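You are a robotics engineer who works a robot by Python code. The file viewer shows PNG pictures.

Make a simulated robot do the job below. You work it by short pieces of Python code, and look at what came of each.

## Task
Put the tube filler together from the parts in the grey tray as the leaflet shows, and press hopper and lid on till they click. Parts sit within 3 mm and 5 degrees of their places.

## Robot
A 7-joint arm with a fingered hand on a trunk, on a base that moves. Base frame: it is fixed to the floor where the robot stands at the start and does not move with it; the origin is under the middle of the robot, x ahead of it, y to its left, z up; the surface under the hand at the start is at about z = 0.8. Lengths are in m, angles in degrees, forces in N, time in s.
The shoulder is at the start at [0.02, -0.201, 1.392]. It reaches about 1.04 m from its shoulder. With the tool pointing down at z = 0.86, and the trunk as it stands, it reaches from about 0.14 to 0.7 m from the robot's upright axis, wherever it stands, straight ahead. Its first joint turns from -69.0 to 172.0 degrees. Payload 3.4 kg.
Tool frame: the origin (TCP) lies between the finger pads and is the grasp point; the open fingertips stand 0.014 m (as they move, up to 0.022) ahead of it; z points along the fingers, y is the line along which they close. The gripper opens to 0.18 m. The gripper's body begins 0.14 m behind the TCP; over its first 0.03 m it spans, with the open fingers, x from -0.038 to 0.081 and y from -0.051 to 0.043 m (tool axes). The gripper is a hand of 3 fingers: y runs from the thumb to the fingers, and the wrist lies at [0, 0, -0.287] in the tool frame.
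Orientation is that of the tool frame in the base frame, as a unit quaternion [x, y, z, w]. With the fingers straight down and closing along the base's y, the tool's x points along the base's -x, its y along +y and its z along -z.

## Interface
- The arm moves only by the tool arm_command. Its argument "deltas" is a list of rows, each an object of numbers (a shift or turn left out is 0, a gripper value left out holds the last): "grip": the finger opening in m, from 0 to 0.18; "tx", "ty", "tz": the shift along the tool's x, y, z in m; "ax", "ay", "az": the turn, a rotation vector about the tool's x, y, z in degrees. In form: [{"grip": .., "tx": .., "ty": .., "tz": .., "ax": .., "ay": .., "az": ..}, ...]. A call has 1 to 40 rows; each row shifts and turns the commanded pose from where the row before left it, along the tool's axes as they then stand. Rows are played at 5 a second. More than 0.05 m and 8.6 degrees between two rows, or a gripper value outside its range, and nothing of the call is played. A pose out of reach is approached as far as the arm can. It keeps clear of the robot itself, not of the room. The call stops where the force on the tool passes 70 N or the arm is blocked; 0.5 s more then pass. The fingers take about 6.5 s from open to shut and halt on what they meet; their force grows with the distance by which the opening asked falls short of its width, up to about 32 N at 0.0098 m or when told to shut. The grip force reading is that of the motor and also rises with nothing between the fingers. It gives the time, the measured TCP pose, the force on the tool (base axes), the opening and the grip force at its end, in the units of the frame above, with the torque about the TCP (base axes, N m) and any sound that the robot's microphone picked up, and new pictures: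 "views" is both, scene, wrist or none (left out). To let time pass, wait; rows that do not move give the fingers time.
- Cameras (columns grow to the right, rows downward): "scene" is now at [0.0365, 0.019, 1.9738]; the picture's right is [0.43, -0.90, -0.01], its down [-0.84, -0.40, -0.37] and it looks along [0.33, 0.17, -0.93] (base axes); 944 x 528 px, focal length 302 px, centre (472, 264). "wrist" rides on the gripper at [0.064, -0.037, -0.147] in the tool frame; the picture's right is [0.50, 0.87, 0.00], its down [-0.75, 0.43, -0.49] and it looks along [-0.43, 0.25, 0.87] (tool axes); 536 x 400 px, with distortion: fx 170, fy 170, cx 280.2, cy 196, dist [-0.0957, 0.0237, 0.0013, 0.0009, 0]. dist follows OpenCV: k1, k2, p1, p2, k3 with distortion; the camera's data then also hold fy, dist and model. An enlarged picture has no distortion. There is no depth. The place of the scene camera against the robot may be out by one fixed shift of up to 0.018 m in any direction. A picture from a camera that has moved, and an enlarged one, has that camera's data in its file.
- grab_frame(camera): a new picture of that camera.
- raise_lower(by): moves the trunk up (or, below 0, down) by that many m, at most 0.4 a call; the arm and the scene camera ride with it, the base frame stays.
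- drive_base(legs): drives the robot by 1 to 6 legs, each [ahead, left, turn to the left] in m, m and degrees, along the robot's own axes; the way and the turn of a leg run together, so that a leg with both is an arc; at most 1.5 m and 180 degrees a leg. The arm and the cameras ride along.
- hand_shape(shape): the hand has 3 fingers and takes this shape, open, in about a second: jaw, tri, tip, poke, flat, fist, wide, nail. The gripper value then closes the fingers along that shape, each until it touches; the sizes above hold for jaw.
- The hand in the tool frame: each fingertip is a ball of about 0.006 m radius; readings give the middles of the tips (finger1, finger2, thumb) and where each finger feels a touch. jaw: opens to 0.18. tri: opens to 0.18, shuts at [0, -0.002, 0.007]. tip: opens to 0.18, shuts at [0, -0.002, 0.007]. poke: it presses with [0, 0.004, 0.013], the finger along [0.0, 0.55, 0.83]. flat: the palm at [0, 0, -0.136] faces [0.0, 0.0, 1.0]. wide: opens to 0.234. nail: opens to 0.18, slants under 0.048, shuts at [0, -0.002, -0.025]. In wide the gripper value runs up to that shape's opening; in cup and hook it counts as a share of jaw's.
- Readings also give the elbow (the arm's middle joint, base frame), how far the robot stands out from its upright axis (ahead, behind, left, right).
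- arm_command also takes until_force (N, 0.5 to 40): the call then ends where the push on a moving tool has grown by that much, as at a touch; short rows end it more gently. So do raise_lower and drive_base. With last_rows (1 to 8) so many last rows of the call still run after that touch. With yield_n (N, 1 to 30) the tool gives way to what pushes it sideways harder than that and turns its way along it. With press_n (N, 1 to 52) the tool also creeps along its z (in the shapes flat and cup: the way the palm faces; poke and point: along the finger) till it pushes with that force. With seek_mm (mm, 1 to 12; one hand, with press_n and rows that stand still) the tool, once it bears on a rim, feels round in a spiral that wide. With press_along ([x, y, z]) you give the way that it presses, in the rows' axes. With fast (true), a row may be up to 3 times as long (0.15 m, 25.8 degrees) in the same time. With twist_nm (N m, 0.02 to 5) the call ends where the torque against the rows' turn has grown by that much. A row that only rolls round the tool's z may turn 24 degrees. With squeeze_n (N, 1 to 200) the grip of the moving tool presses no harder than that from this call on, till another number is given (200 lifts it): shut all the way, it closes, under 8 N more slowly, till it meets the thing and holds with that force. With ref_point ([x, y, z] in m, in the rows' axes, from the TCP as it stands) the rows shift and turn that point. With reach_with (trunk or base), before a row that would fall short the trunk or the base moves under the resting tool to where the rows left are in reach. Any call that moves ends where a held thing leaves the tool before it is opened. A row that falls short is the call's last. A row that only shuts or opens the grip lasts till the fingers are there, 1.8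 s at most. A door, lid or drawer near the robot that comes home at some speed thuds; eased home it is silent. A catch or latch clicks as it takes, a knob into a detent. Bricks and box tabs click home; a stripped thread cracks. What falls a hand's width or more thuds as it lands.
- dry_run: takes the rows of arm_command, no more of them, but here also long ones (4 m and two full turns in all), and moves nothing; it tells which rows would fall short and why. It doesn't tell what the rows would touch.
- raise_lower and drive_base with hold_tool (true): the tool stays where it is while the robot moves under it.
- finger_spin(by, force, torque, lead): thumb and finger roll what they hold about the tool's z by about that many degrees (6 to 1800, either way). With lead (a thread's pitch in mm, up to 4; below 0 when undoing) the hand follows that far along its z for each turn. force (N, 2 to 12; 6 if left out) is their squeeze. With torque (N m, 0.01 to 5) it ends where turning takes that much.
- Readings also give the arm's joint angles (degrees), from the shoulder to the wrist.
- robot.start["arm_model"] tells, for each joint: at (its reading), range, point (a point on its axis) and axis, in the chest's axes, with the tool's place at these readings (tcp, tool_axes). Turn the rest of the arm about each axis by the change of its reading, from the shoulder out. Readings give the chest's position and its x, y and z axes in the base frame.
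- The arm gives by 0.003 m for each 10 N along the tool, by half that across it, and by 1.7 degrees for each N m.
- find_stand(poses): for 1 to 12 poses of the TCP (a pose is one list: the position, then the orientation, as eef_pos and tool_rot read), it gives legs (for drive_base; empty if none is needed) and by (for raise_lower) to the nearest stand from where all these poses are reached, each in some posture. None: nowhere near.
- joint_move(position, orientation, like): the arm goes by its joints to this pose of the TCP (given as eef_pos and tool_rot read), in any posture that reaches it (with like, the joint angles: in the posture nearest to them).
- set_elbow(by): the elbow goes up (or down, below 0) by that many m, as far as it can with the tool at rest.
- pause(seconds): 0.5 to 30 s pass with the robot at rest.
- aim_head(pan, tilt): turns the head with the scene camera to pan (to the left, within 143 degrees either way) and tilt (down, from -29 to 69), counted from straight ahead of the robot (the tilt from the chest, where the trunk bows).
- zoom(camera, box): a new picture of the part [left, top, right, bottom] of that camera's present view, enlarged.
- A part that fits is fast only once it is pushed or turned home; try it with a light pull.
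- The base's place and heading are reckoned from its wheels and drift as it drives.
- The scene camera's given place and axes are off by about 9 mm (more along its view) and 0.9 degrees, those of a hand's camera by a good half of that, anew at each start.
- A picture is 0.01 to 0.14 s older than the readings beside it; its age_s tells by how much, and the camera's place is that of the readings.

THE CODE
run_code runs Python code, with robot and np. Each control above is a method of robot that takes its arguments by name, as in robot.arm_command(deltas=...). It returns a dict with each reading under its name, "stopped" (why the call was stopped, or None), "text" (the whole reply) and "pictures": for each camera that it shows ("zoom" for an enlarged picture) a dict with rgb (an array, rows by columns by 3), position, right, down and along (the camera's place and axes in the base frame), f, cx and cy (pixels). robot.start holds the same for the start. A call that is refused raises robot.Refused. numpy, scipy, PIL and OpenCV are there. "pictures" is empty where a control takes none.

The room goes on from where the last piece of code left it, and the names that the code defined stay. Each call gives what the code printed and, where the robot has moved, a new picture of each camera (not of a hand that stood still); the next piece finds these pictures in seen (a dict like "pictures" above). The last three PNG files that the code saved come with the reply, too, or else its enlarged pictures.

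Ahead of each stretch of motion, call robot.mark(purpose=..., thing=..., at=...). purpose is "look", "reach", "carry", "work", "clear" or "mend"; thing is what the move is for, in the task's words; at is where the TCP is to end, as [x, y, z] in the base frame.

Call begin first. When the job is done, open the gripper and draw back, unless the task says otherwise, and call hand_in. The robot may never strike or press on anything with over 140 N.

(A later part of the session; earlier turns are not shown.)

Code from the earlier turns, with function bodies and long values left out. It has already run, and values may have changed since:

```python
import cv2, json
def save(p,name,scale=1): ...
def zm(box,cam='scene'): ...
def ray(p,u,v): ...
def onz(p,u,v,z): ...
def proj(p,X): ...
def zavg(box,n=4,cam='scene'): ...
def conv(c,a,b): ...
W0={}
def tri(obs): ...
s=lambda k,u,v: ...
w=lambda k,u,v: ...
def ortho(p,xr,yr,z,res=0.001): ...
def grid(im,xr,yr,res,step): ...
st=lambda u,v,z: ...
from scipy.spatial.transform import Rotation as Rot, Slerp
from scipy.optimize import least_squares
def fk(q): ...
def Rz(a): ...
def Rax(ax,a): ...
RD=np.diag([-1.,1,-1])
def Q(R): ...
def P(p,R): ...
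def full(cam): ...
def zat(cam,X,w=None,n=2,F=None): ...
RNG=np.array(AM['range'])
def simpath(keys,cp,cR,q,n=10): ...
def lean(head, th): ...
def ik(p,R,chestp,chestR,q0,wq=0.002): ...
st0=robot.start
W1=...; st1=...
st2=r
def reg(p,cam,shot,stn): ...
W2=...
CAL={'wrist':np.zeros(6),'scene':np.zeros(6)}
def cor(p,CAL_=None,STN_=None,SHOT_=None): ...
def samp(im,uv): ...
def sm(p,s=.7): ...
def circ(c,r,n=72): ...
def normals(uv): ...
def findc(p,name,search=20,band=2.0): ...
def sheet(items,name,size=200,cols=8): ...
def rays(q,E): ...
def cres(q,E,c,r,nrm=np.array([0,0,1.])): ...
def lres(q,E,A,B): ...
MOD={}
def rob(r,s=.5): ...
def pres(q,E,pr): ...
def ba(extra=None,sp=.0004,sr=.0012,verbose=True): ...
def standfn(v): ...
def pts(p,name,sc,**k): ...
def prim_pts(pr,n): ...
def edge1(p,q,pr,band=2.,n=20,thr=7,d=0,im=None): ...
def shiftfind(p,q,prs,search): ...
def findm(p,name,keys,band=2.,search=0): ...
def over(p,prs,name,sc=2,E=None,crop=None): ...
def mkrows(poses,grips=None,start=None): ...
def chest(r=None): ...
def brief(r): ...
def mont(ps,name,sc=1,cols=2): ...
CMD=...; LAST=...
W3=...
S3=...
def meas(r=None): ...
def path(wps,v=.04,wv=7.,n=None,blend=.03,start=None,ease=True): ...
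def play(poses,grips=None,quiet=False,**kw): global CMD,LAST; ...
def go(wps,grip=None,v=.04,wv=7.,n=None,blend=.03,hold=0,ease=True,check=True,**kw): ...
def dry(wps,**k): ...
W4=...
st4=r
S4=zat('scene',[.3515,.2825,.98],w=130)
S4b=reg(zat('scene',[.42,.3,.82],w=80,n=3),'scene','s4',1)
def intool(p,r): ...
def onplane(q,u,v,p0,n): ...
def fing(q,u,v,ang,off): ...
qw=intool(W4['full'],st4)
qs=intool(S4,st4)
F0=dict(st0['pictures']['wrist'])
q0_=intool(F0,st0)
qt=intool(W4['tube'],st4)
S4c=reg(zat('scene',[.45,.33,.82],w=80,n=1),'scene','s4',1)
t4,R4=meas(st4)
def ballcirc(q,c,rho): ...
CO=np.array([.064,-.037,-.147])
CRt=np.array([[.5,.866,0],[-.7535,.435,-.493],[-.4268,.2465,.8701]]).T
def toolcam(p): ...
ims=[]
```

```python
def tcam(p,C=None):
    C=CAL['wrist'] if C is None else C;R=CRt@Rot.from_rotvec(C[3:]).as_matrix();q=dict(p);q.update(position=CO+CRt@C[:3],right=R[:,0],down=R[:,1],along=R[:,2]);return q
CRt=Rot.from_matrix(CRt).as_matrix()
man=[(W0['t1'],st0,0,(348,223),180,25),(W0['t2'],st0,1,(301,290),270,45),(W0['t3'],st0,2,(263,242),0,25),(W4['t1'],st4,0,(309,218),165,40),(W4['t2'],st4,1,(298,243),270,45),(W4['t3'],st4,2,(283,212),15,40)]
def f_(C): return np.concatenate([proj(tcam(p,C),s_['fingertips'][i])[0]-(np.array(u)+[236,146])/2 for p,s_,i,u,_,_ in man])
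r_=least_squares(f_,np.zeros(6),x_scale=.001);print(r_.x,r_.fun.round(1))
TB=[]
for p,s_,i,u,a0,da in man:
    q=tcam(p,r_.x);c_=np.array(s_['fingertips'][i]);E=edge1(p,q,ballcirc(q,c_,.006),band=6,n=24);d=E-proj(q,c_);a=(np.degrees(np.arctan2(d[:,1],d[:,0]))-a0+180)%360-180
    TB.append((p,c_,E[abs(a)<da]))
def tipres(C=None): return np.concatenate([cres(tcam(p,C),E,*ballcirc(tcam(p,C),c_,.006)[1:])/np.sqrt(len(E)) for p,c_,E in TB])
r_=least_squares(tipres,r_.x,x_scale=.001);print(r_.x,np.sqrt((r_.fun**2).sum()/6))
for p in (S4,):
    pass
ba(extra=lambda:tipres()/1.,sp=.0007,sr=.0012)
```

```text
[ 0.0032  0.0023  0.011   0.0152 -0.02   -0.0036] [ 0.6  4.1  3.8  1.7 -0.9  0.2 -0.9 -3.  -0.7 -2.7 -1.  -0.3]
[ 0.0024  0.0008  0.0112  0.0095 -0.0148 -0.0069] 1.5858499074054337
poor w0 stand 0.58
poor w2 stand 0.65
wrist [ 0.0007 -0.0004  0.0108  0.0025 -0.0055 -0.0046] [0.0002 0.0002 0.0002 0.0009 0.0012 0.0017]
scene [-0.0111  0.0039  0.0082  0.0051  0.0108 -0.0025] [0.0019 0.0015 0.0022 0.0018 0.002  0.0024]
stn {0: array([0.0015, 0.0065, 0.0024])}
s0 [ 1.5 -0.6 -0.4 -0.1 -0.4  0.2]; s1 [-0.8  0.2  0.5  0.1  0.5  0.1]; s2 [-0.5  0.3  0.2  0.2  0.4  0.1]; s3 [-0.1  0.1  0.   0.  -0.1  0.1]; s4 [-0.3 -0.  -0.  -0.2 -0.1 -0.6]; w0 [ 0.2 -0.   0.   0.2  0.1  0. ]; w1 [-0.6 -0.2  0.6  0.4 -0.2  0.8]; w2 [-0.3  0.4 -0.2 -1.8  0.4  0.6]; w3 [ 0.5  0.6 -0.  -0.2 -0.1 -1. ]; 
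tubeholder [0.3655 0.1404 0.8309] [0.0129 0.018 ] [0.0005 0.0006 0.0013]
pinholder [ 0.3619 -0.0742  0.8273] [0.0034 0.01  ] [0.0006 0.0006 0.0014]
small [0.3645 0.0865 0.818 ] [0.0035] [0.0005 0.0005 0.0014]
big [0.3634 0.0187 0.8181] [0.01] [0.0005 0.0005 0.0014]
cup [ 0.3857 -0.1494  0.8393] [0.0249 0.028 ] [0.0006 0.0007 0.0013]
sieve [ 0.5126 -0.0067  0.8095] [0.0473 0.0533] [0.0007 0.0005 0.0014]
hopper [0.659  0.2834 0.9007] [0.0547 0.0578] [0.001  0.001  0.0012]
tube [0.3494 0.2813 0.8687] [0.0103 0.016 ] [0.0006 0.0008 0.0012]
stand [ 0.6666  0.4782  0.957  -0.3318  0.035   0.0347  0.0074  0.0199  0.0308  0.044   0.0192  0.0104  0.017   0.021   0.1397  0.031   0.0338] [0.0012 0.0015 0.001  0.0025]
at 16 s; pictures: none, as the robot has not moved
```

```python
def sil(q,A,B,r,side):
    A=np.array(A);B=np.array(B);a=(B-A)/np.linalg.norm(B-A);d=q['position']-A;d=d-a*(d@a);L=np.linalg.norm(d);e=d/L;n=np.cross(a,e)*side
    o=r*(e*r/L+n*np.sqrt(1-(r/L)**2));return ('l',A+o,B+o)
def unit(v): v=np.array(v,float);return v/np.linalg.norm(v)
def hv(h,p=0): h,p=np.radians([h,p]);return np.array([np.cos(h)*np.cos(p),np.sin(h)*np.cos(p),np.sin(p)])
TD=dict(L=.069,t=.008,R=.016,r=.0125,rt=.0088)
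def tubefn(v,q):
    F=v[:3];a=unit(v[3:6]);L,t,R,r,rt=v[6:] if len(v)>6 else TD.values()
    return {'top':('c',F,R,a),'bore':('c',F,.0103,a),'fl':('c',F+a*t,R,a),'tip':('c',F+a*L,rt,a),'s1':sil(q,F+a*.012,F+a*.056,r,1),'s2':sil(q,F+a*.012,F+a*.056,r,-1),'f1':sil(q,F,F+a*t,R,1),'f2':sil(q,F,F+a*t,R,-1)}
def teal(p,E,dil=5):
    im=p['rgb'].astype(int);m=((im[...,1]>im[...,0]+8)&(im[...,2]>im[...,0]+2)&(im[...,1]>=im[...,2]-6)&(im[...,1]<im[...,2]+22)).astype(np.uint8)
    m=cv2.dilate(cv2.morphologyEx(m,cv2.MORPH_OPEN,np.ones((3,3),np.uint8)),np.ones((dil,dil),np.uint8))
    return m[np.clip(E[:,1].astype(int),0,m.shape[0]-1),np.clip(E[:,0].astype(int),0,m.shape[1]-1)]>0
def nearhalf(q,E,pr,lim=.1):
    D=rays(q,E);n=pr[3] if len(pr)>3 else np.array([0,0,1.]);X=q['position']+D*(((pr[1]-q['position'])@n)/(D@n))[:,None]-pr[1];e=q['position']-pr[1];e=unit(e-n*(e@n))
    return (X@e)/np.linalg.norm(X,axis=1)>lim
def fitobj(fn,v0,views,bands=(6,3,1.5),prior=None,name='a.png',sc=2,thr=7):
    # views: (camera dict incl. rgb, keys); key+'<' near half only, key+'>' far half only
    v=np.array(v0,float);v00=v.copy();prior=np.full(len(v),.05) if prior is None else np.array(prior,float)
    for b in bands:
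        O=[]
        for q,keys in views:
            D=fn(v,q);im=sm(q,.6 if b<4 else 1.)
            for k in keys:
                if isinstance(k,tuple): O.append((q,k[0],np.array(k[1],float).reshape(-1,2)));continue
                kk=k.rstrip('<>');E=edge1(q,q,D[kk],b,im=im,thr=thr)
                if len(E): E=E[~teal(q,E)]
                if len(E) and k[-1]=='<': E=E[nearhalf(q,E,D[kk])]
                if len(E) and k[-1]=='>': E=E[~nearhalf(q,E,D[kk],-.1)]
                O.append((q,kk,E))
        def f(x): return np.concatenate([rob(pres(q,E,fn(x,q)[k]),b/3) for q,k,E in O]+[(x-v00)/prior])
        r=least_squares(f,v,x_scale=.001);v=r.x
    sd=np.sqrt(np.diag(np.linalg.inv(r.jac.T@r.jac)));print('fit',v,'sd',sd,'med',np.median(abs(r.fun)).round(2))
    ims=[]
    for q,keys in views:
        im=cv2.resize(q['rgb'],None,fx=sc,fy=sc,interpolation=cv2.INTER_CUBIC);U=[]
        for pr in fn(v,q).values():
            if pr[0]=='p': continue
            for u in proj(q,prim_pts(pr,14))*sc:
                U.append(u);cv2.circle(im,(int(u[0]),int(u[1])),1,(255,0,255),-1)
        for q_,k,E in O:
            if q_ is q:
                for u in E*sc: cv2.circle(im,(int(u[0]),int(u[1])),1,(0,255,0),-1)
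        U=np.array(U);c=(U.max(0)+U.min(0))/2;x0=int(np.clip(c[0]-450,0,im.shape[1]-900));y0=int(np.clip(c[1]-390,0,im.shape[0]-780));ims.append(im[y0:y0+780,x0:x0+900])
    if name: mont(ims,name,1,min(2,len(ims)))
    return v
tp=tri([(cor(S4c),519/1.5,528/1.5),(cor(W4['ly']),870/2.5,620/2.5)]);print(tp);Fp=onz(cor(S4c),600/1.5,218/1.5,.816);print(Fp)
v=fitobj(tubefn,np.r_[Fp,unit(tp[0]-Fp),list(TD.values())],[(cor(S4c),['top<','fl<','tip','s1','s2','f1','f2']),(cor(W4['ly']),['top<','fl<','tip','s1','s2'])])
TUBE=v
```

```text
(array([0.4125, 0.3556, 0.81  ]), [0.0006, 0.0006])
[0.4786 0.3663 0.816 ]
fit [ 0.4785  0.3661  0.8161 -0.984  -0.155  -0.0874  0.0681  0.0081  0.0159  0.012   0.0079] sd [0.0001 0.0001 0.0003 0.0492 0.0079 0.0084 0.0001 0.0001 0.0001 0.0001 0.0001] med 0.22
at 16 s; pictures: a.png
```

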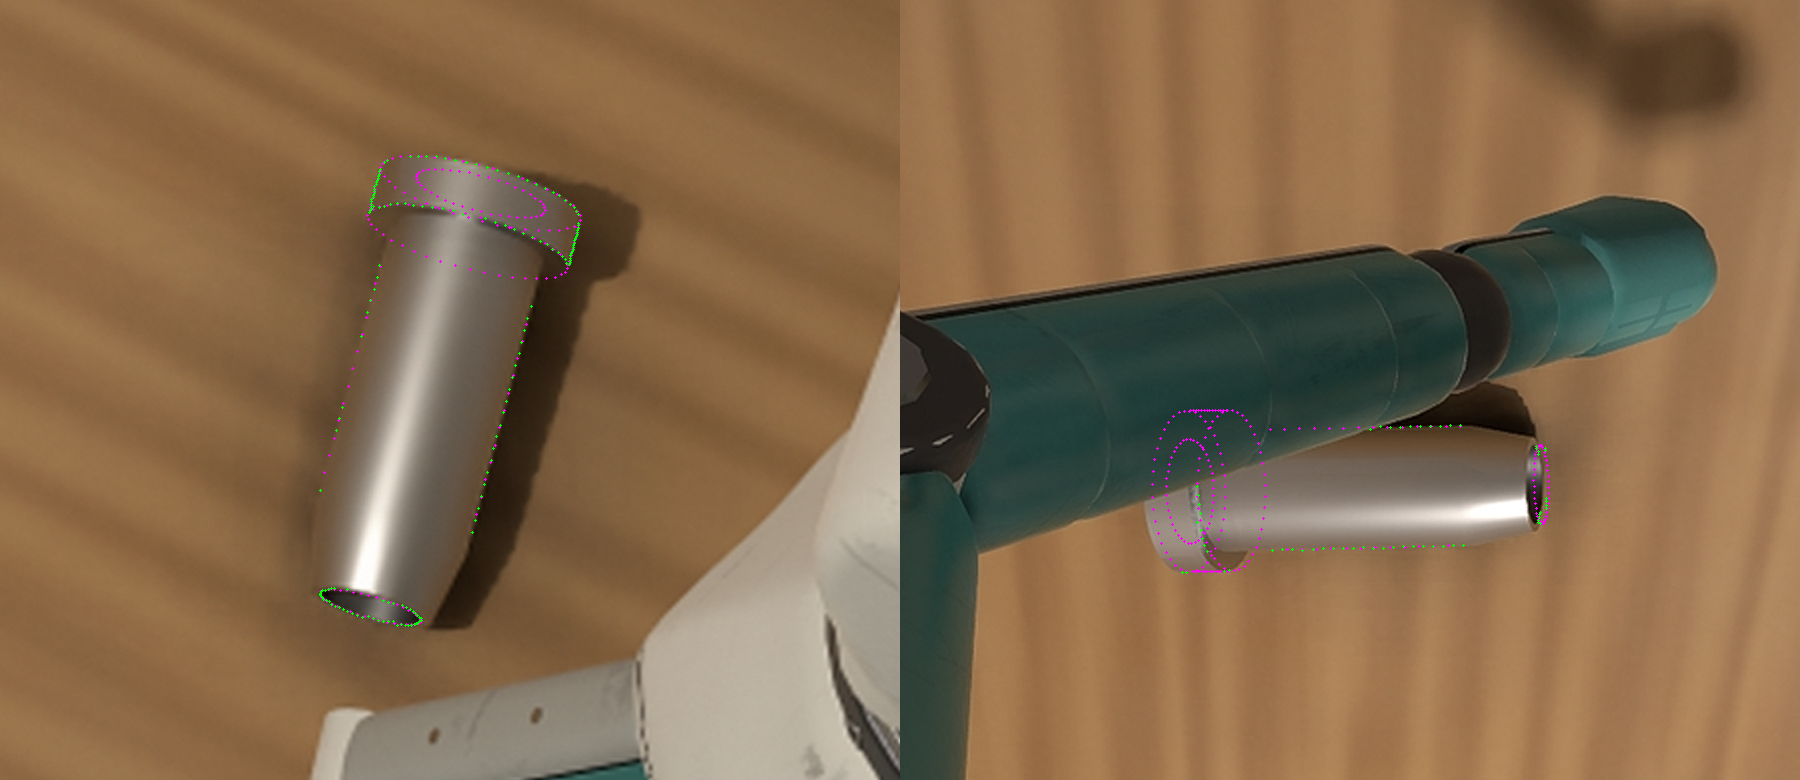

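```python
TD=dict(L=.068,t=.008,R=.016,r=.012,rt=.008)
a=unit(TUBE[3:6]);hd=np.degrees(np.arctan2(-a[1],-a[0]));RT=lean(hd,-3)@Rz(90+hd)@RD
G=TUBE[:3]+a*.025-RT@np.array([0,.0104,.007]);print(G,hd)
robot.mark(purpose='mend',thing='tube',at=G.tolist())
r=go([(G+[-.02,-.015,.065],RT),(G+[0,0,.04],RT)],grip=.05,v=.03)
W5={'tube':reg(zat('wrist',TUBE[:3]+a*.03,w=110),'wrist','w5',1)};print(toolcam(W5['tube'])[0]-CMD[0])
v=fitobj(tubefn,TUBE[:6],[(cor(W5['tube']),['top<','fl<','tip<','s1','s2','f1','f2'])],bands=(10,5,2),prior=[.01,.01,.0005,.01,.05,.005])
```

```text
[0.4645 0.3639 0.8203] 8.949461987090597
time: 18.7
eef_pos: [0.4652, 0.3639, 0.8602]
tool_rot: [0.759, -0.651, -0.018, 0.021]
ft_force: [0.4, 0.7, 0.5]
wrist_torque: [-0.01, 0.02, 0.0]
finger_gap: 0.0502
finger_force: 0.1
fingertips: [[0.0262, 0.0152, 0.0069], [-0.0266, 0.0157, 0.0069], [0.0002, -0.0305, 0.0073]]
joint angles: [81.6, 19.8, -99.9, 94.7, -97.3, 79.2, 67.5]
elbow: [0.4329, 0.0256, 1.2285]
joints allow a turn about the tool's z of: [100.0, -240.0]
robot x, y, heading: [0.0399, 0.3251, -0.3]
chest position: [0.0478, 0.3212, 1.2914]
stopped: None | meas-cmd mm [ 0.7  0.  -0.1] deg [-0.03  0.17 -0.19]
[ 0.0008  0.0006 -0.0002]
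fit [ 0.4797  0.3658  0.8175 -0.989  -0.1645 -0.0694] sd [0.0001 0.0001 0.0003 0.0099 0.0025 0.0028] med 0.23
at 19 s; pictures: scene, wrist, a.png
```

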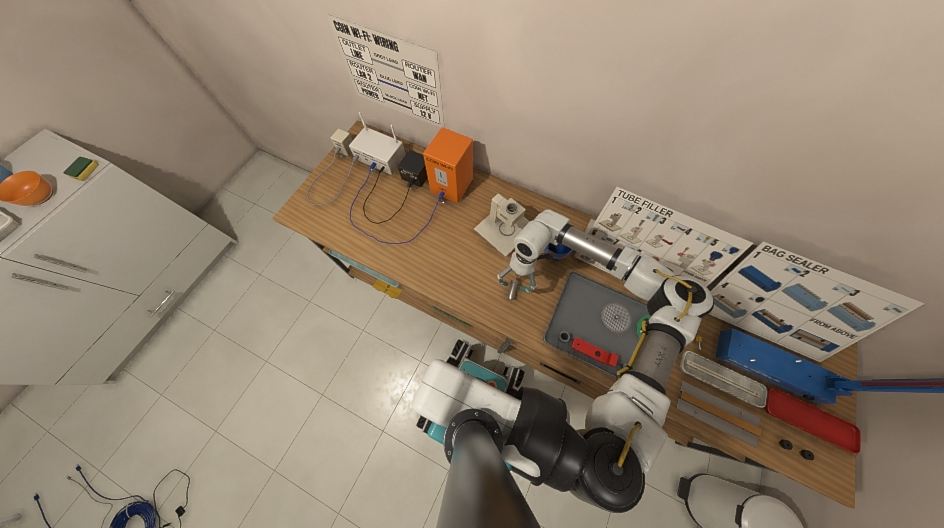

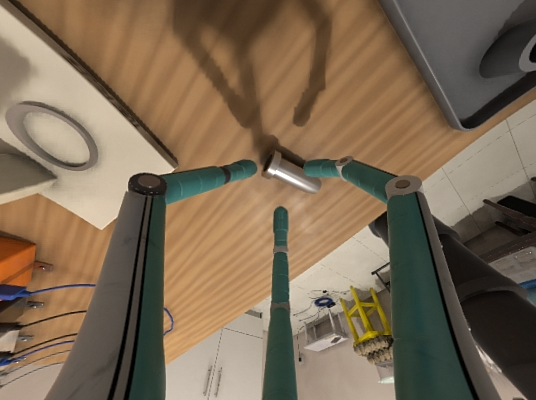

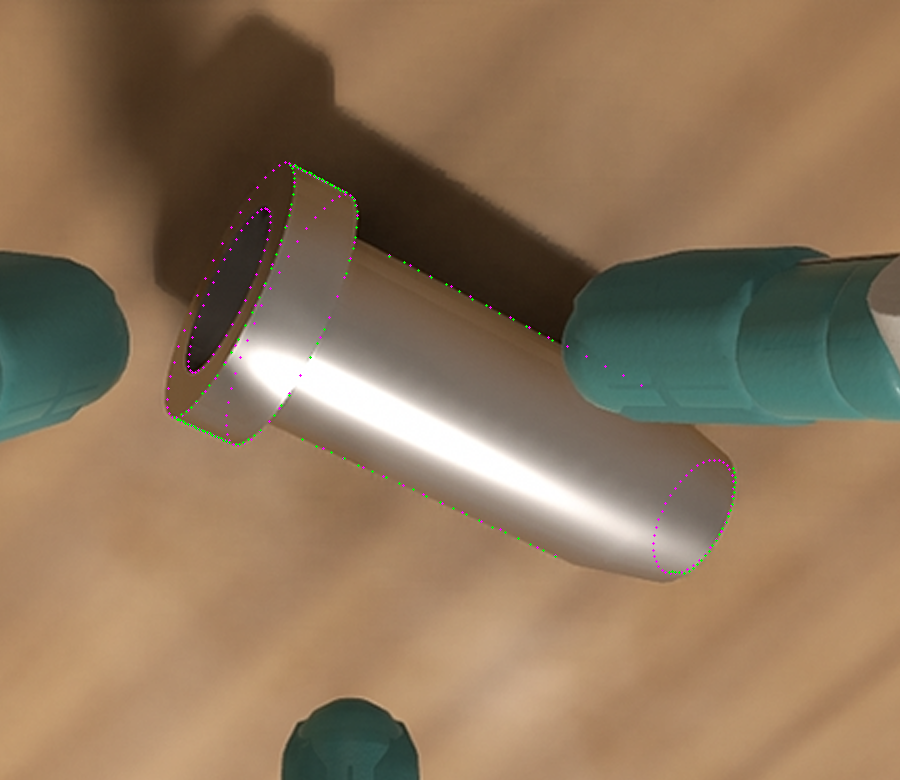

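```python
TUBE=np.array([.4792,.3657,.8167,-.985,-.16,-.078]);a=unit(TUBE[3:6])
G=TUBE[:3]+a*.025-RT@np.array([0,.0104,.007])-[.0006,.0003,0]
def align(a,b): 
    a=unit(a);b=unit(b);return Rax(np.cross(a,b),np.degrees(np.arccos(np.clip(a@b,-1,1))))
SV=MOD['stand'][0];AX=np.array([SV[0],SV[1],0]);ZC=SV[2]+SV[11]
for dH in (-10,10,30,50,70,90):
    Ri=Rz(dH)@align(a,[0,0,-1])@RT;off=Ri@np.array([0,.0104,.007]);print(dH,end=' ')
    dry([(G+[0,0,.1],RT),(AX+[0,0,ZC+.07]-off-Ri[:,2]*.06,Ri),(AX+[0,0,ZC+.06]-off,Ri),(AX+[0,0,ZC+.01]-off,Ri)])
```

```text
-10 every row is in reach
10 every row is in reach
30 every row is in reach
50 every row is in reach
70 every row is in reach
90 every row is in reach
at 19 s; pictures: scene, wrist
```

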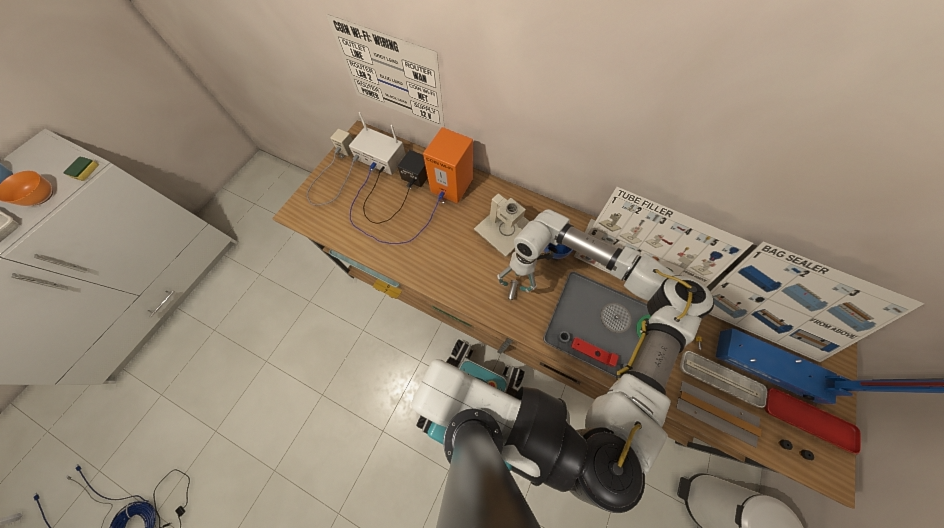

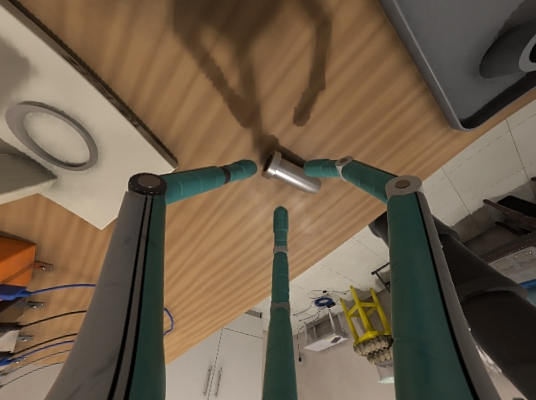

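```python
def grip(g,n=1,**kw): return play([tuple(CMD)]*n,[g]*n,**kw)
r=go([(G,RT)],grip=.042,v=.012,quiet=True);print(r['ft_force'],r['stopped'])
r=grip(0,3,squeeze_n=12)
W6=zat('wrist',TUBE[:3]+a*.03,w=120);q=tcam(W6);t_,R_=toolcam(W6);print(t_-CMD[0])
VT=fitobj(tubefn,np.r_[R_.T@(TUBE[:3]-t_),R_.T@a],[(q,['top<','fl<','tip<','s1','s2','f1','f2'])],bands=(20,10,5,2),prior=[.01,.01,.003,.1,.1,.1]);print(R_.T@(TUBE[:3]-t_),R_.T@a)
```

```text
[0.1, 0.0, -0.7] None
time: 22.6
eef_pos: [0.464, 0.3639, 0.821]
tool_rot: [0.759, -0.651, -0.018, 0.021]
ft_force: [0.3, 0.1, 0.3]
mean force: [0.09, -0.04, 0.16]
wrist_torque: [0.03, -0.03, -0.02]
finger_gap: 0.024
finger_force: 12.1
fingertips: [[0.0145, 0.0059, 0.0066], [-0.0148, 0.007, 0.0061], [-0.0005, -0.0117, 0.0038]]
touch: [[0.0115, 0.0066, 0.0068], [-0.0124, 0.007, 0.0058], [-0.0003, -0.0071, 0.0051]]
joint angles: [79.1, 19.0, -102.4, 92.3, -99.5, 75.8, 66.8]
elbow: [0.4286, 0.0297, 1.2093]
joints allow a turn about the tool's z of: [110.0, -230.0]
robot x, y, heading: [0.0399, 0.3251, -0.3]
chest position: [0.0478, 0.3212, 1.2917]
stopped: None | meas-cmd mm [-0.6  0.8 -0.2] deg [-0.03  0.17 -0.19]
[ 0.0006  0.0008 -0.0005]
fit [-0.0018 -0.011   0.0082  0.0472  0.9922  0.0265] sd [0.0003 0.0003 0.0007 0.0064 0.0999 0.0092] med 0.33
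[ 0.0003 -0.0143  0.0032] [0.0065 0.9913 0.1315]
at 23 s; pictures: scene, wrist, a.png
```

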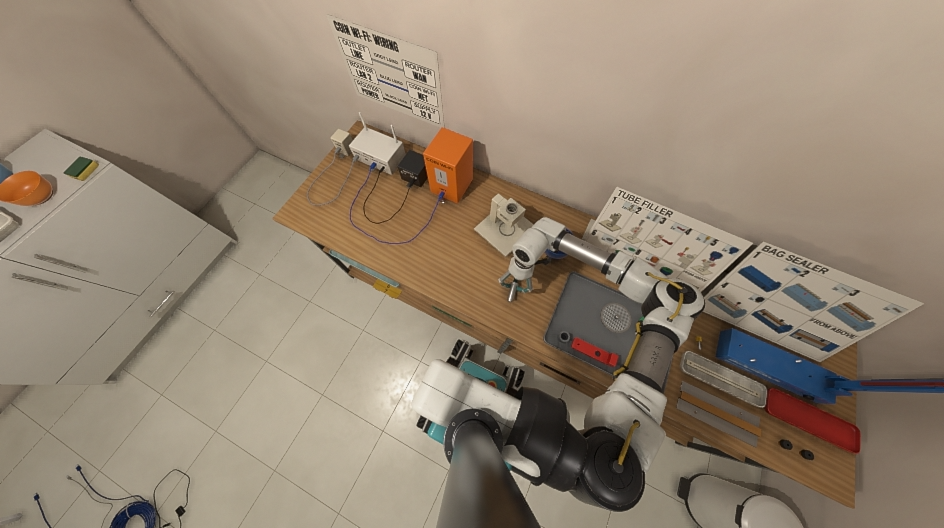

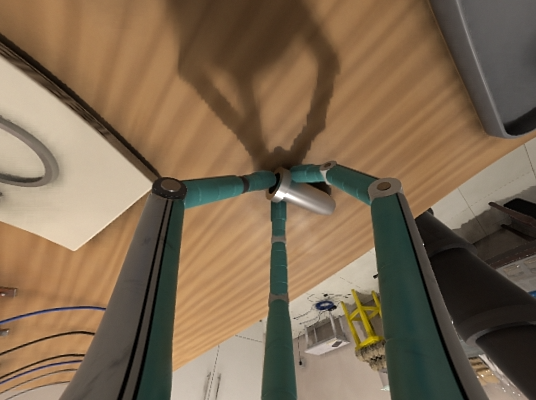

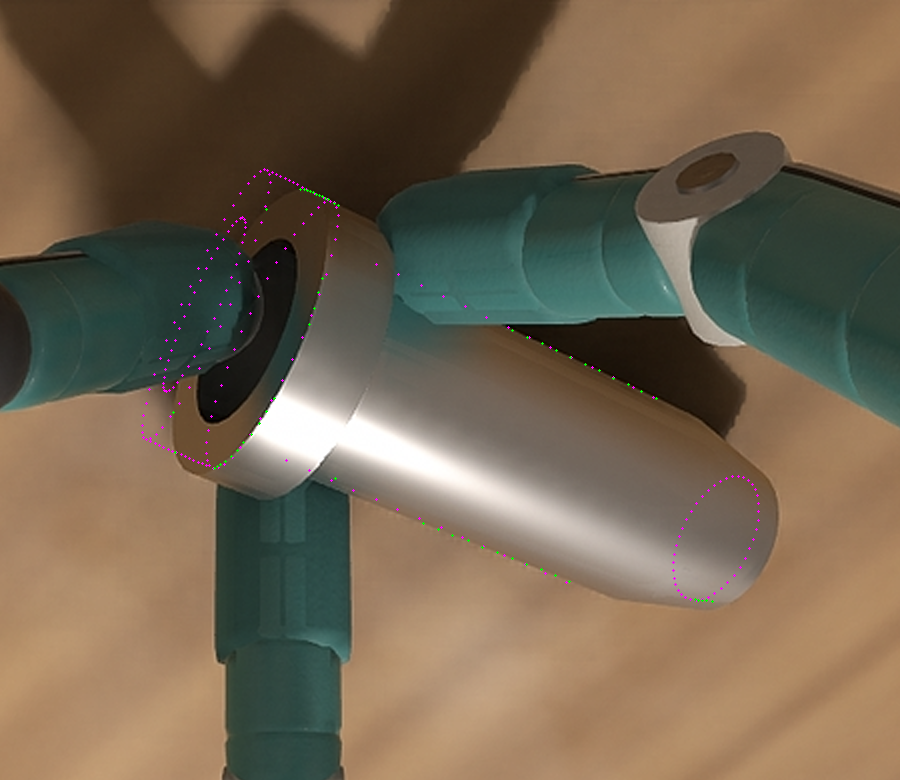

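```python
VT=fitobj(tubefn,[-.0005,-.007,.005,0.02,.99,.1],[(q,['top<','fl<','tip<','bore','s1','s2','f1','f2'])],bands=(10,5,2),prior=[.01,.01,.01,.1,.1,.1])
aT=unit(VT[3:6]);print(VT[:3]+aT*.0138)
```

```text
fit [ 0.0006 -0.0066  0.0016  0.005   0.979   0.1654] sd [0.0001 0.0001 0.0003 0.0017 0.0986 0.0169] med 0.26
[0.0007 0.007  0.0039]
at 23 s; pictures: a.png
```

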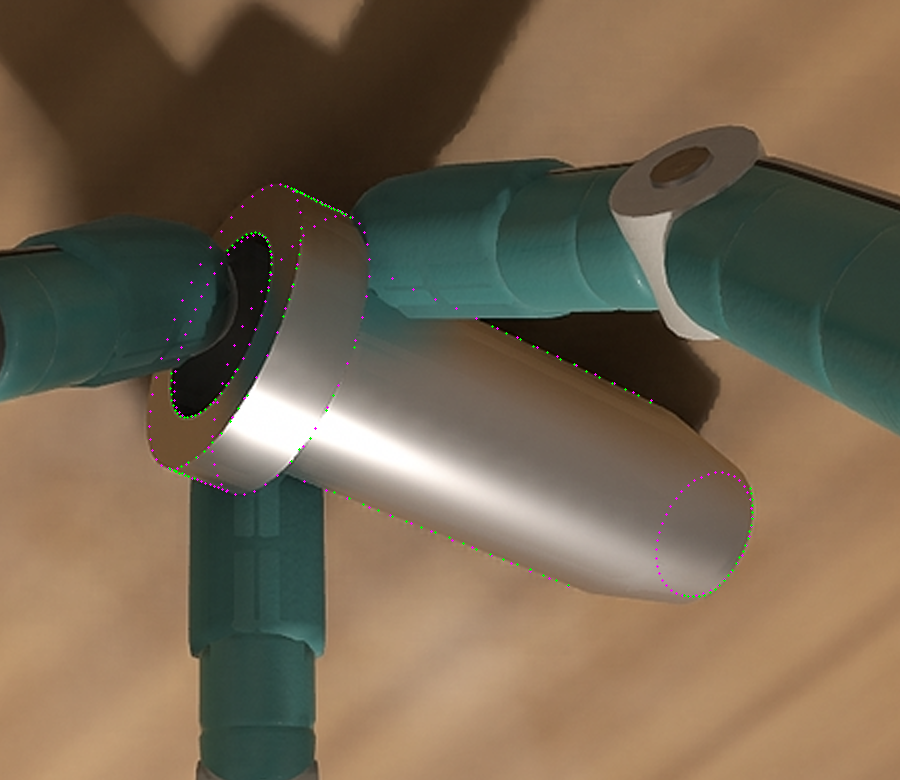

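```python
def ik0(p,R,chestp,chestR,q0,wq=0.004):
    pc=chestR.T@(np.array(p)-chestp);Rc=chestR.T@R;q0=np.clip(np.array(q0,float),RNG[:,0]+.1,RNG[:,1]-.1)
    def f(q):
        t,Rr,_=fk(q);return np.r_[(t-pc),0.3*Rot.from_matrix(Rc.T@Rr).as_rotvec(),wq*np.radians(q-q0)]
    r=least_squares(f,q0,bounds=(RNG[:,0],RNG[:,1]),x_scale=50.);return r.x,np.linalg.norm(r.fun[:6])
def sim(wps,q=None,start=None,**k):
    cp,cR=chest();q=np.array(LAST['joint angles'] if q is None else q);tr=np.zeros(7);e=0;mx=0
    for p,R in path(wps,v=.02,wv=3.5,start=start,**k):
        qn,er=ik0(p,R,cp,cR,q);tr+=abs(qn-q);mx=max(mx,abs(qn-q).max());e=max(e,er);q=qn
    print(q.round(),'travel',tr.round(),'maxstep',round(mx),'err %.4f'%e,'elbow',(cR@fk(q)[2][3]+cp).round(2));return q
def tubepose(dH,h):
    Ri=Rz(dH)@align(RT@aT,[0,0,-1])@RT;return AX+[0,0,ZC+h]-Ri@(VT[:3]+aT*.068),Ri
for dH in (30,40,50,60,70,80):
    p,Ri=tubepose(dH,.015);print(dH,end=' ');sim([(G+[0,0,.05],RT),(p-Ri[:,2]*.07+[0,0,.01],Ri),(p,Ri),tubepose(dH,-.045)])
```

```text
30 [  26.   21.  -43.  105. -164.   28.   18.] travel [76. 38. 61. 61. 69. 52. 84.] maxstep 21 err 0.0006 elbow [0.24 0.01 0.97]
40 [  48.   33.  -67.  102. -164.   17.   40.] travel [48. 40. 36. 56. 69. 64. 37.] maxstep 7 err 0.0001 elbow [ 0.32 -0.06  1.07]
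50 [  64.   36.  -85.   95. -158.    1.   46.] travel [30. 42. 17. 52. 63. 80. 22.] maxstep 4 err 0.0000 elbow [ 0.36 -0.07  1.15]
60 [ 39.  27. -58.  81. -55.  26. -83.] travel [ 58.  52.  60.  55.  86.  88. 151.] maxstep 19 err 0.0003 elbow [ 0.3  -0.03  1.02]
70 [ 43.  24. -58.  72. -49.  41. -90.] travel [ 49.  53.  48.  57.  75.  74. 158.] maxstep 10 err 0.0001 elbow [ 0.32 -0.01  1.03]
80 [ 48.  20. -60.  59. -45.  57. -96.] travel [ 42.  54.  47.  63.  69.  71. 164.] maxstep 8 err 0.0000 elbow [0.35 0.02 1.05]
at 23 s; pictures: none, as the robot has not moved
```

```python
p,Ri=tubepose(46,.012)
robot.mark(purpose='carry',thing='tube',at=tubepose(46,-.044)[0].tolist())
r=go([(G+[0,0,.06],RT),(p-Ri[:,2]*.07+[0,0,.01],Ri),(p,Ri)],v=.035,wv=6)
W7={'tube':reg(zat('wrist',AX+[0,0,ZC+.03],w=170),'wrist','w7',1),'head':reg(zat('wrist',AX+[0,0,ZC-.02],w=130),'wrist','w7',1)};S7=reg(zat('scene',AX+[0,0,ZC]),'scene','s7',1)
print(toolcam(W7['tube'])[0]-CMD[0])
VT2=fitobj(tubefn,VT,[(tcam(W7['tube']),['top<','fl<','tip<','bore','s1','s2','f1','f2'])],bands=(10,5,2),prior=[.01,.01,.01,.1,.1,.1])
D=standfn(SV);over(W7['head'],D.values(),'b.png',2.5)
t_,R_=toolcam(W7['tube']);vw=np.r_[t_+R_@VT2[:3],R_@VT2[3:]];over(S7,list(D.values())+list(tubefn(vw,cor(S7)).values()),'c.png',3,crop=(900,300,1900,1200))
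```

```text
time: 27.8
eef_pos: [0.6655, 0.4765, 1.0419]
tool_rot: [0.727, -0.232, 0.191, -0.617]
ft_force: [-0.4, -0.3, -0.3]
wrist_torque: [0.01, 0.01, 0.02]
finger_gap: 0.0242
finger_force: 12.3
fingertips: [[0.0145, 0.0059, 0.0066], [-0.0148, 0.008, 0.0072], [-0.0001, -0.01, 0.004]]
touch: [[0.0124, 0.0066, 0.007], [-0.0115, 0.0066, 0.006], [-0.0007, -0.0067, 0.0051]]
joint angles: [61.9, 36.3, -76.3, 101.1, -147.7, 11.9, 35.2]
elbow: [0.3542, -0.0781, 1.1411]
joints allow a turn about the tool's z of: [240.0, -230.0]
robot x, y, heading: [0.0399, 0.3251, -0.3]
chest position: [0.0474, 0.3214, 1.293]
stopped: None | meas-cmd mm [0.9 0.2 0.7] deg [ 0.18  0.12 -0.19]
[ 0.0011 -0.0003  0.0006]
fit [ 0.0003 -0.0058  0.001   0.0222  0.9738  0.1902] sd [0.0002 0.0001 0.0004 0.0032 0.0981 0.0195] med 0.22
at 28 s; pictures: scene, wrist, a.png, b.png, c.png
```

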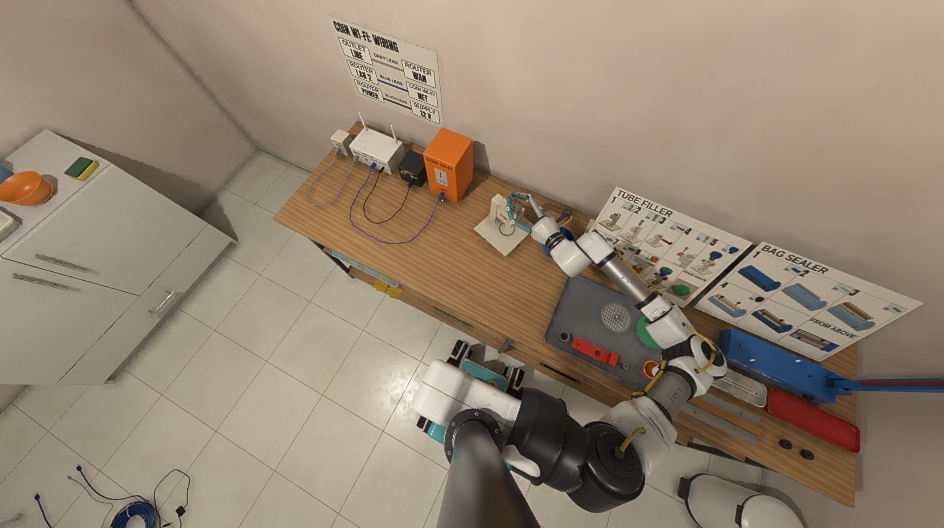

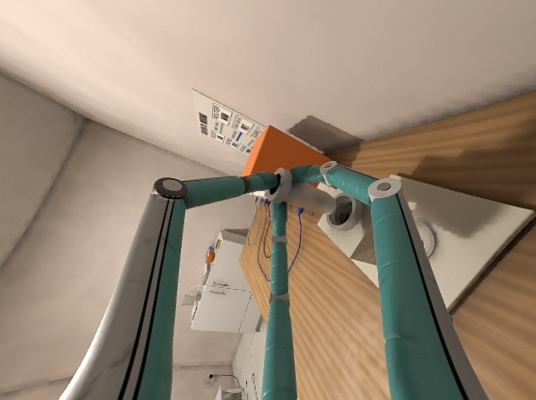

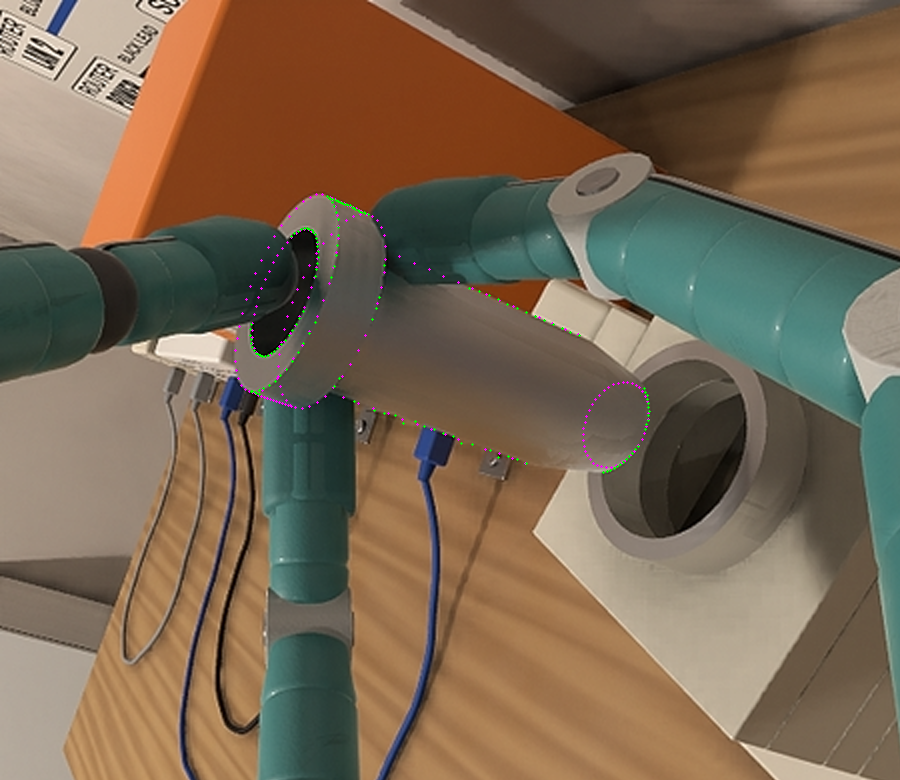

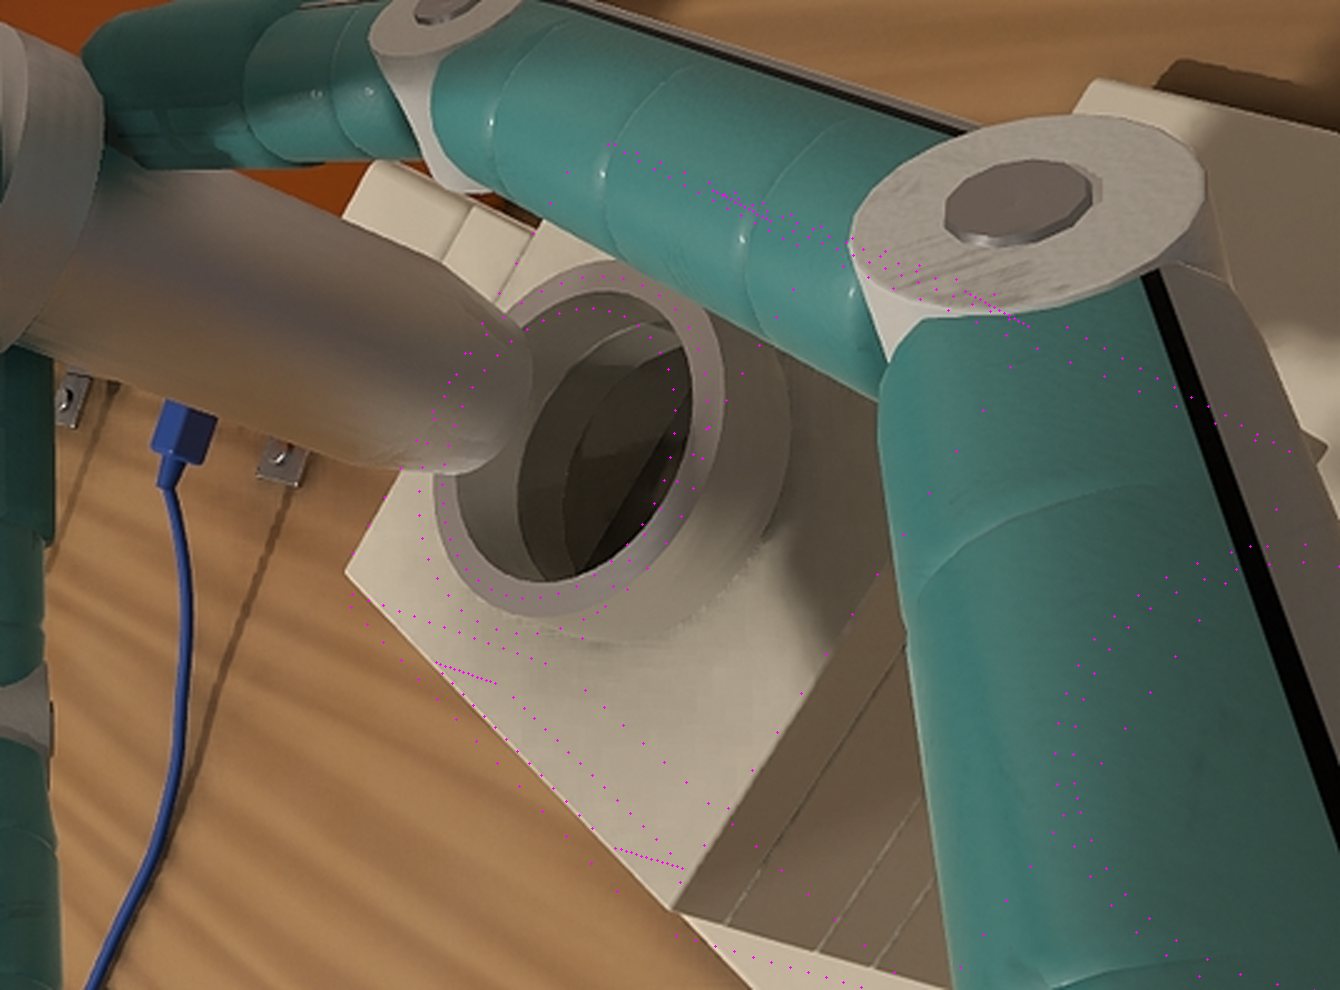

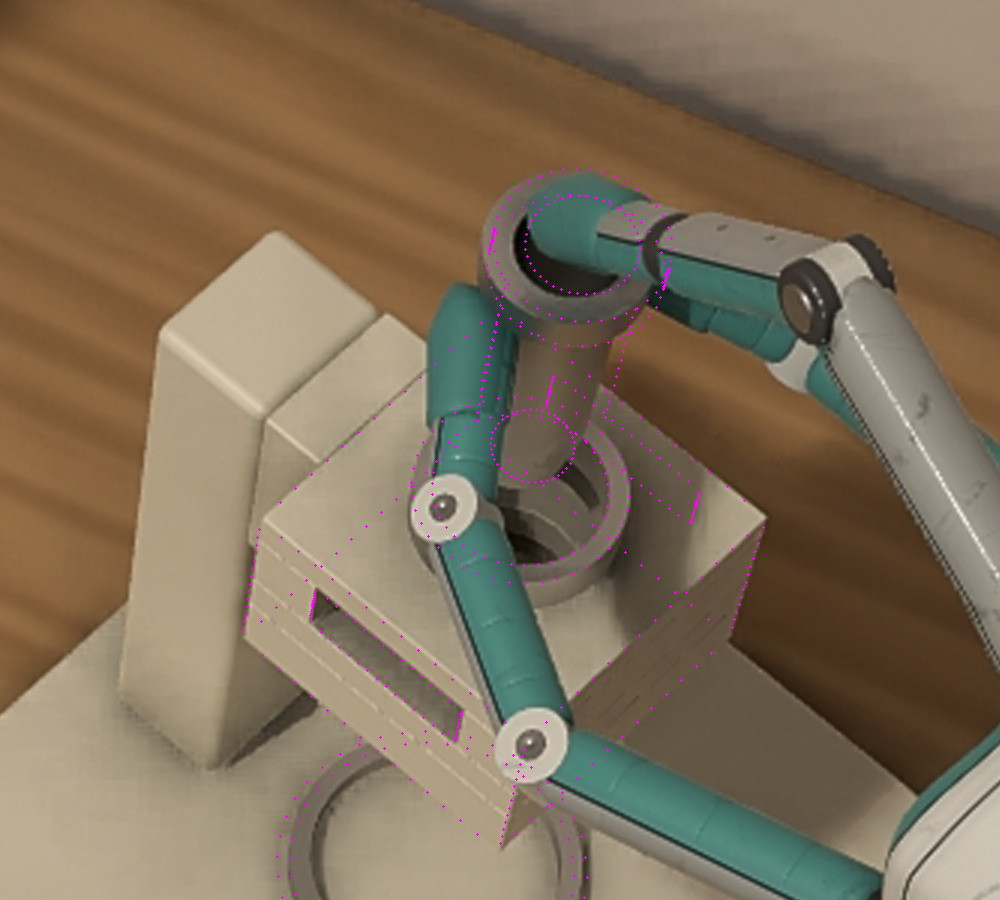

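```python
def dropteal(p,name):
    for k,E in p['edges'][name].items():
        if len(E)>1: p['edges'][name][k]=E[~teal(p,E)]
p=W7['head'];print(findm(p,'stand',['ci','co','tF','tL','vFL'],search=12,band=3));dropteal(p,'stand')
pts(p,'stand',2.5,BL0=(345,572),FL0=(670,909),FL1=(724,923),FL2=(815,950),FL3=(872,968))
findm(S7,'stand',['tL','tR','tF','bL','shL1','shL2','svBL'],search=3);dropteal(S7,'stand')
BA=lambda **k:ba(extra=lambda:tipres()/2.,sp=.0007,sr=.0012,**k)
BA()
t_,R_=toolcam(W7['tube'])
vw=fitobj(tubefn,np.r_[t_+R_@VT2[:3],R_@VT2[3:]],[(cor(W7['tube']),['top<','fl<','tip<','bore','s1','s2','f1','f2']),(cor(S7),['top','bore','tip<','s1','s2'])],bands=(5,3,1.5),prior=[.01,.01,.01,.1,.1,.1])
print('flange',vw[:3],'tip',vw[:3]+unit(vw[3:])*.068,unit(vw[3:]))
def intool2(p,wp):
    q=dict(cor(p));t,R=toolcam(wp);q['position']=R.T@(q['position']-t)
    for k in ('right','down','along'): q[k]=R.T@q[k]
    return q
qs=intool2(S7,W7['tube']);print('DIP',fing(qs,(443+900)/3,808/3,150,.007),'PIP',fing(qs,1430/3,1045/3,150,.008),'prox',fing(qs,1760/3,1195/3,150,0),'end',fing(qs,1362/3,583/3,150,0))
```

```text
[ 6. -7.]
poor w0 stand 0.63
poor w2 stand 0.61
wrist [ 0.0006 -0.0004  0.011   0.0023 -0.0063 -0.0017] [0.0002 0.0003 0.0004 0.0009 0.001  0.0013]
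scene [-0.0115  0.0025  0.0084  0.005   0.0116  0.0002] [0.0015 0.0014 0.0016 0.0017 0.0018 0.002 ]
stn {0: array([0.0005, 0.0061, 0.0024])}
s0 [ 1.4 -0.7 -0.5 -0.  -0.4  0.2]; s1 [-0.8  0.2  0.3  0.2  0.6  0. ]; s2 [-0.5  0.3  0.   0.2  0.4  0.1]; s3 [-0.2  0.2 -0.1  0.1  0.   0.1]; s4 [-0.3 -0.  -0.1 -0.2  0.  -0.6]; s7 [ 0.1 -0.1  0.6 -0.1 -0.2  0.2]; w0 [ 0.2 -0.1  0.1  0.5 -0.2 -0.1]; w1 [-0.7 -0.3  0.5  0.7 -0.5  0.6]; w2 [-0.3  0.2 -0.2 -1.5  0.1  0.4]; w3 [ 0.   0.5  0.  -0.1 -0.7 -1.3]; w7 [-0.4  0.2  0.2 -0.1  0.5  0.7]; 
tubeholder [0.3658 0.1406 0.8305] [0.0129 0.018 ] [0.0004 0.0005 0.0009]
pinholder [ 0.3617 -0.0741  0.8268] [0.0034 0.01  ] [0.0006 0.0006 0.0009]
small [0.3647 0.0867 0.8175] [0.0035] [0.0005 0.0005 0.0009]
big [0.3634 0.0188 0.8176] [0.01] [0.0005 0.0005 0.0009]
cup [ 0.3853 -0.1495  0.8388] [0.0249 0.028 ] [0.0006 0.0006 0.0009]
sieve [ 0.5127 -0.0071  0.809 ] [0.0473 0.0534] [0.0006 0.0005 0.0009]
hopper [0.66   0.2828 0.9003] [0.0548 0.0579] [0.0005 0.0006 0.0008]
tube [0.3502 0.2816 0.8683] [0.0103 0.016 ] [0.0004 0.0005 0.0008]
stand [ 0.6682  0.4777  0.9566 -0.3336  0.035   0.0347  0.0072  0.0206  0.0308  0.044   0.0193  0.0104  0.0171  0.021   0.1397  0.031   0.0338] [0.0006 0.0009 0.0007 0.0018]
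fit [ 0.6669  0.4786  1.047   0.0224  0.0091 -0.9921] sd [0.0001 0.0001 0.0001 0.0029 0.0025 0.1   ] med 0.21
flange [0.6669 0.4786 1.047 ] tip [0.6684 0.4792 0.979 ] [ 0.0225  0.0092 -0.9997]
DIP [ 0.0442 -0.0213] PIP [ 0.0589 -0.0704] prox [ 0.033  -0.1312] end [0.0162 0.016 ]
at 28 s; pictures: a.png
```

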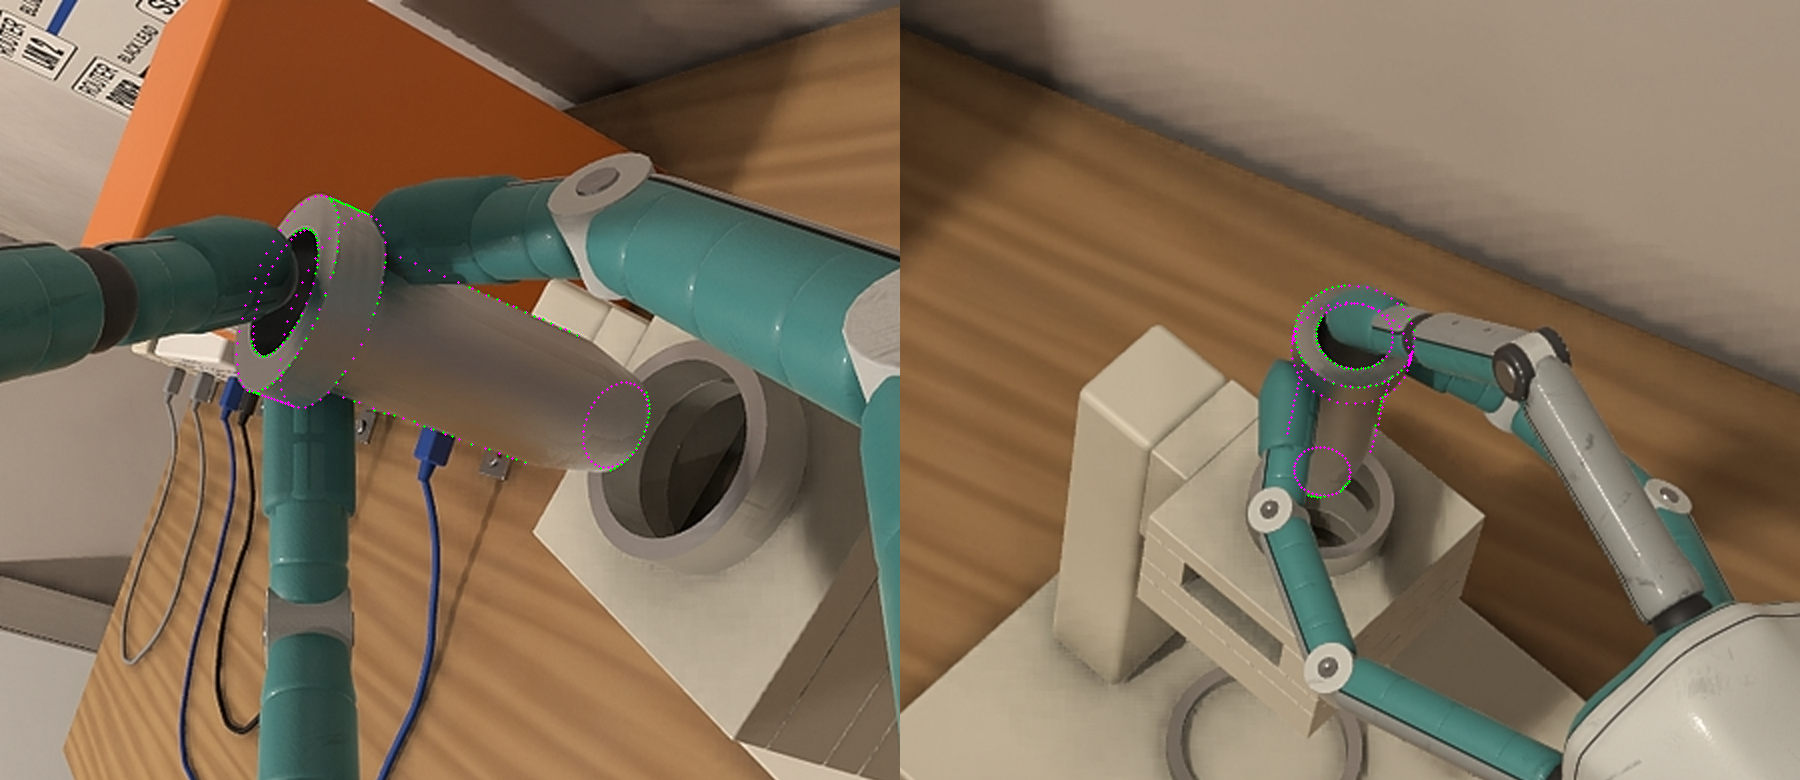

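```python
AX=np.array([SV[0],SV[1],0]);ZC=SV[2]+SV[11]
def moved(pt,target,dR=np.eye(3)): return np.array(target)+dR@(CMD[0]-np.array(pt)),dR@CMD[1]
tip=vw[:3]+unit(vw[3:])*.068;dR=align(vw[3:],[0,0,-1])
A1=moved(tip,AX+[0,0,ZC-.005],dR);A2=moved(tip,AX+[0,0,ZC-.0445],dR)
r=go([A1,A2],v=.005,wv=1,blend=.005,until_force=4)
S8=reg(zat('scene',AX+[0,0,ZC],w=90),'scene','s8',1);W8=reg(zat('wrist',AX+[0,0,ZC],w=140),'wrist','w8',1);save(S8,'a.png');save(W8,'b.png',2)
```

```text
time: 31.2
eef_pos: [0.6668, 0.4753, 0.9849]
tool_rot: [0.733, -0.236, 0.185, -0.611]
ft_force: [-0.1, 0.4, -0.8]
wrist_torque: [0.02, -0.01, 0.01]
finger_gap: 0.0241
finger_force: 12.5
fingertips: [[0.0145, 0.0059, 0.0066], [-0.0148, 0.008, 0.0072], [0.0001, -0.0112, 0.0047]]
touch: [[0.0116, 0.0071, 0.0071], [-0.0119, 0.0081, 0.0065], [-0.0006, -0.0055, 0.005]]
joint angles: [57.2, 34.7, -76.8, 95.5, -144.5, 7.5, 27.9]
elbow: [0.3448, -0.0684, 1.1137]
joints allow a turn about the tool's z of: [240.0, -220.0]
robot x, y, heading: [0.0399, 0.3251, -0.3]
chest position: [0.0474, 0.3202, 1.2903]
stopped: None | meas-cmd mm [ 1.  -0.1  0.1] deg [ 0.03 -0.09 -0.07]
at 31 s; pictures: scene, wrist, a.png, b.png
```

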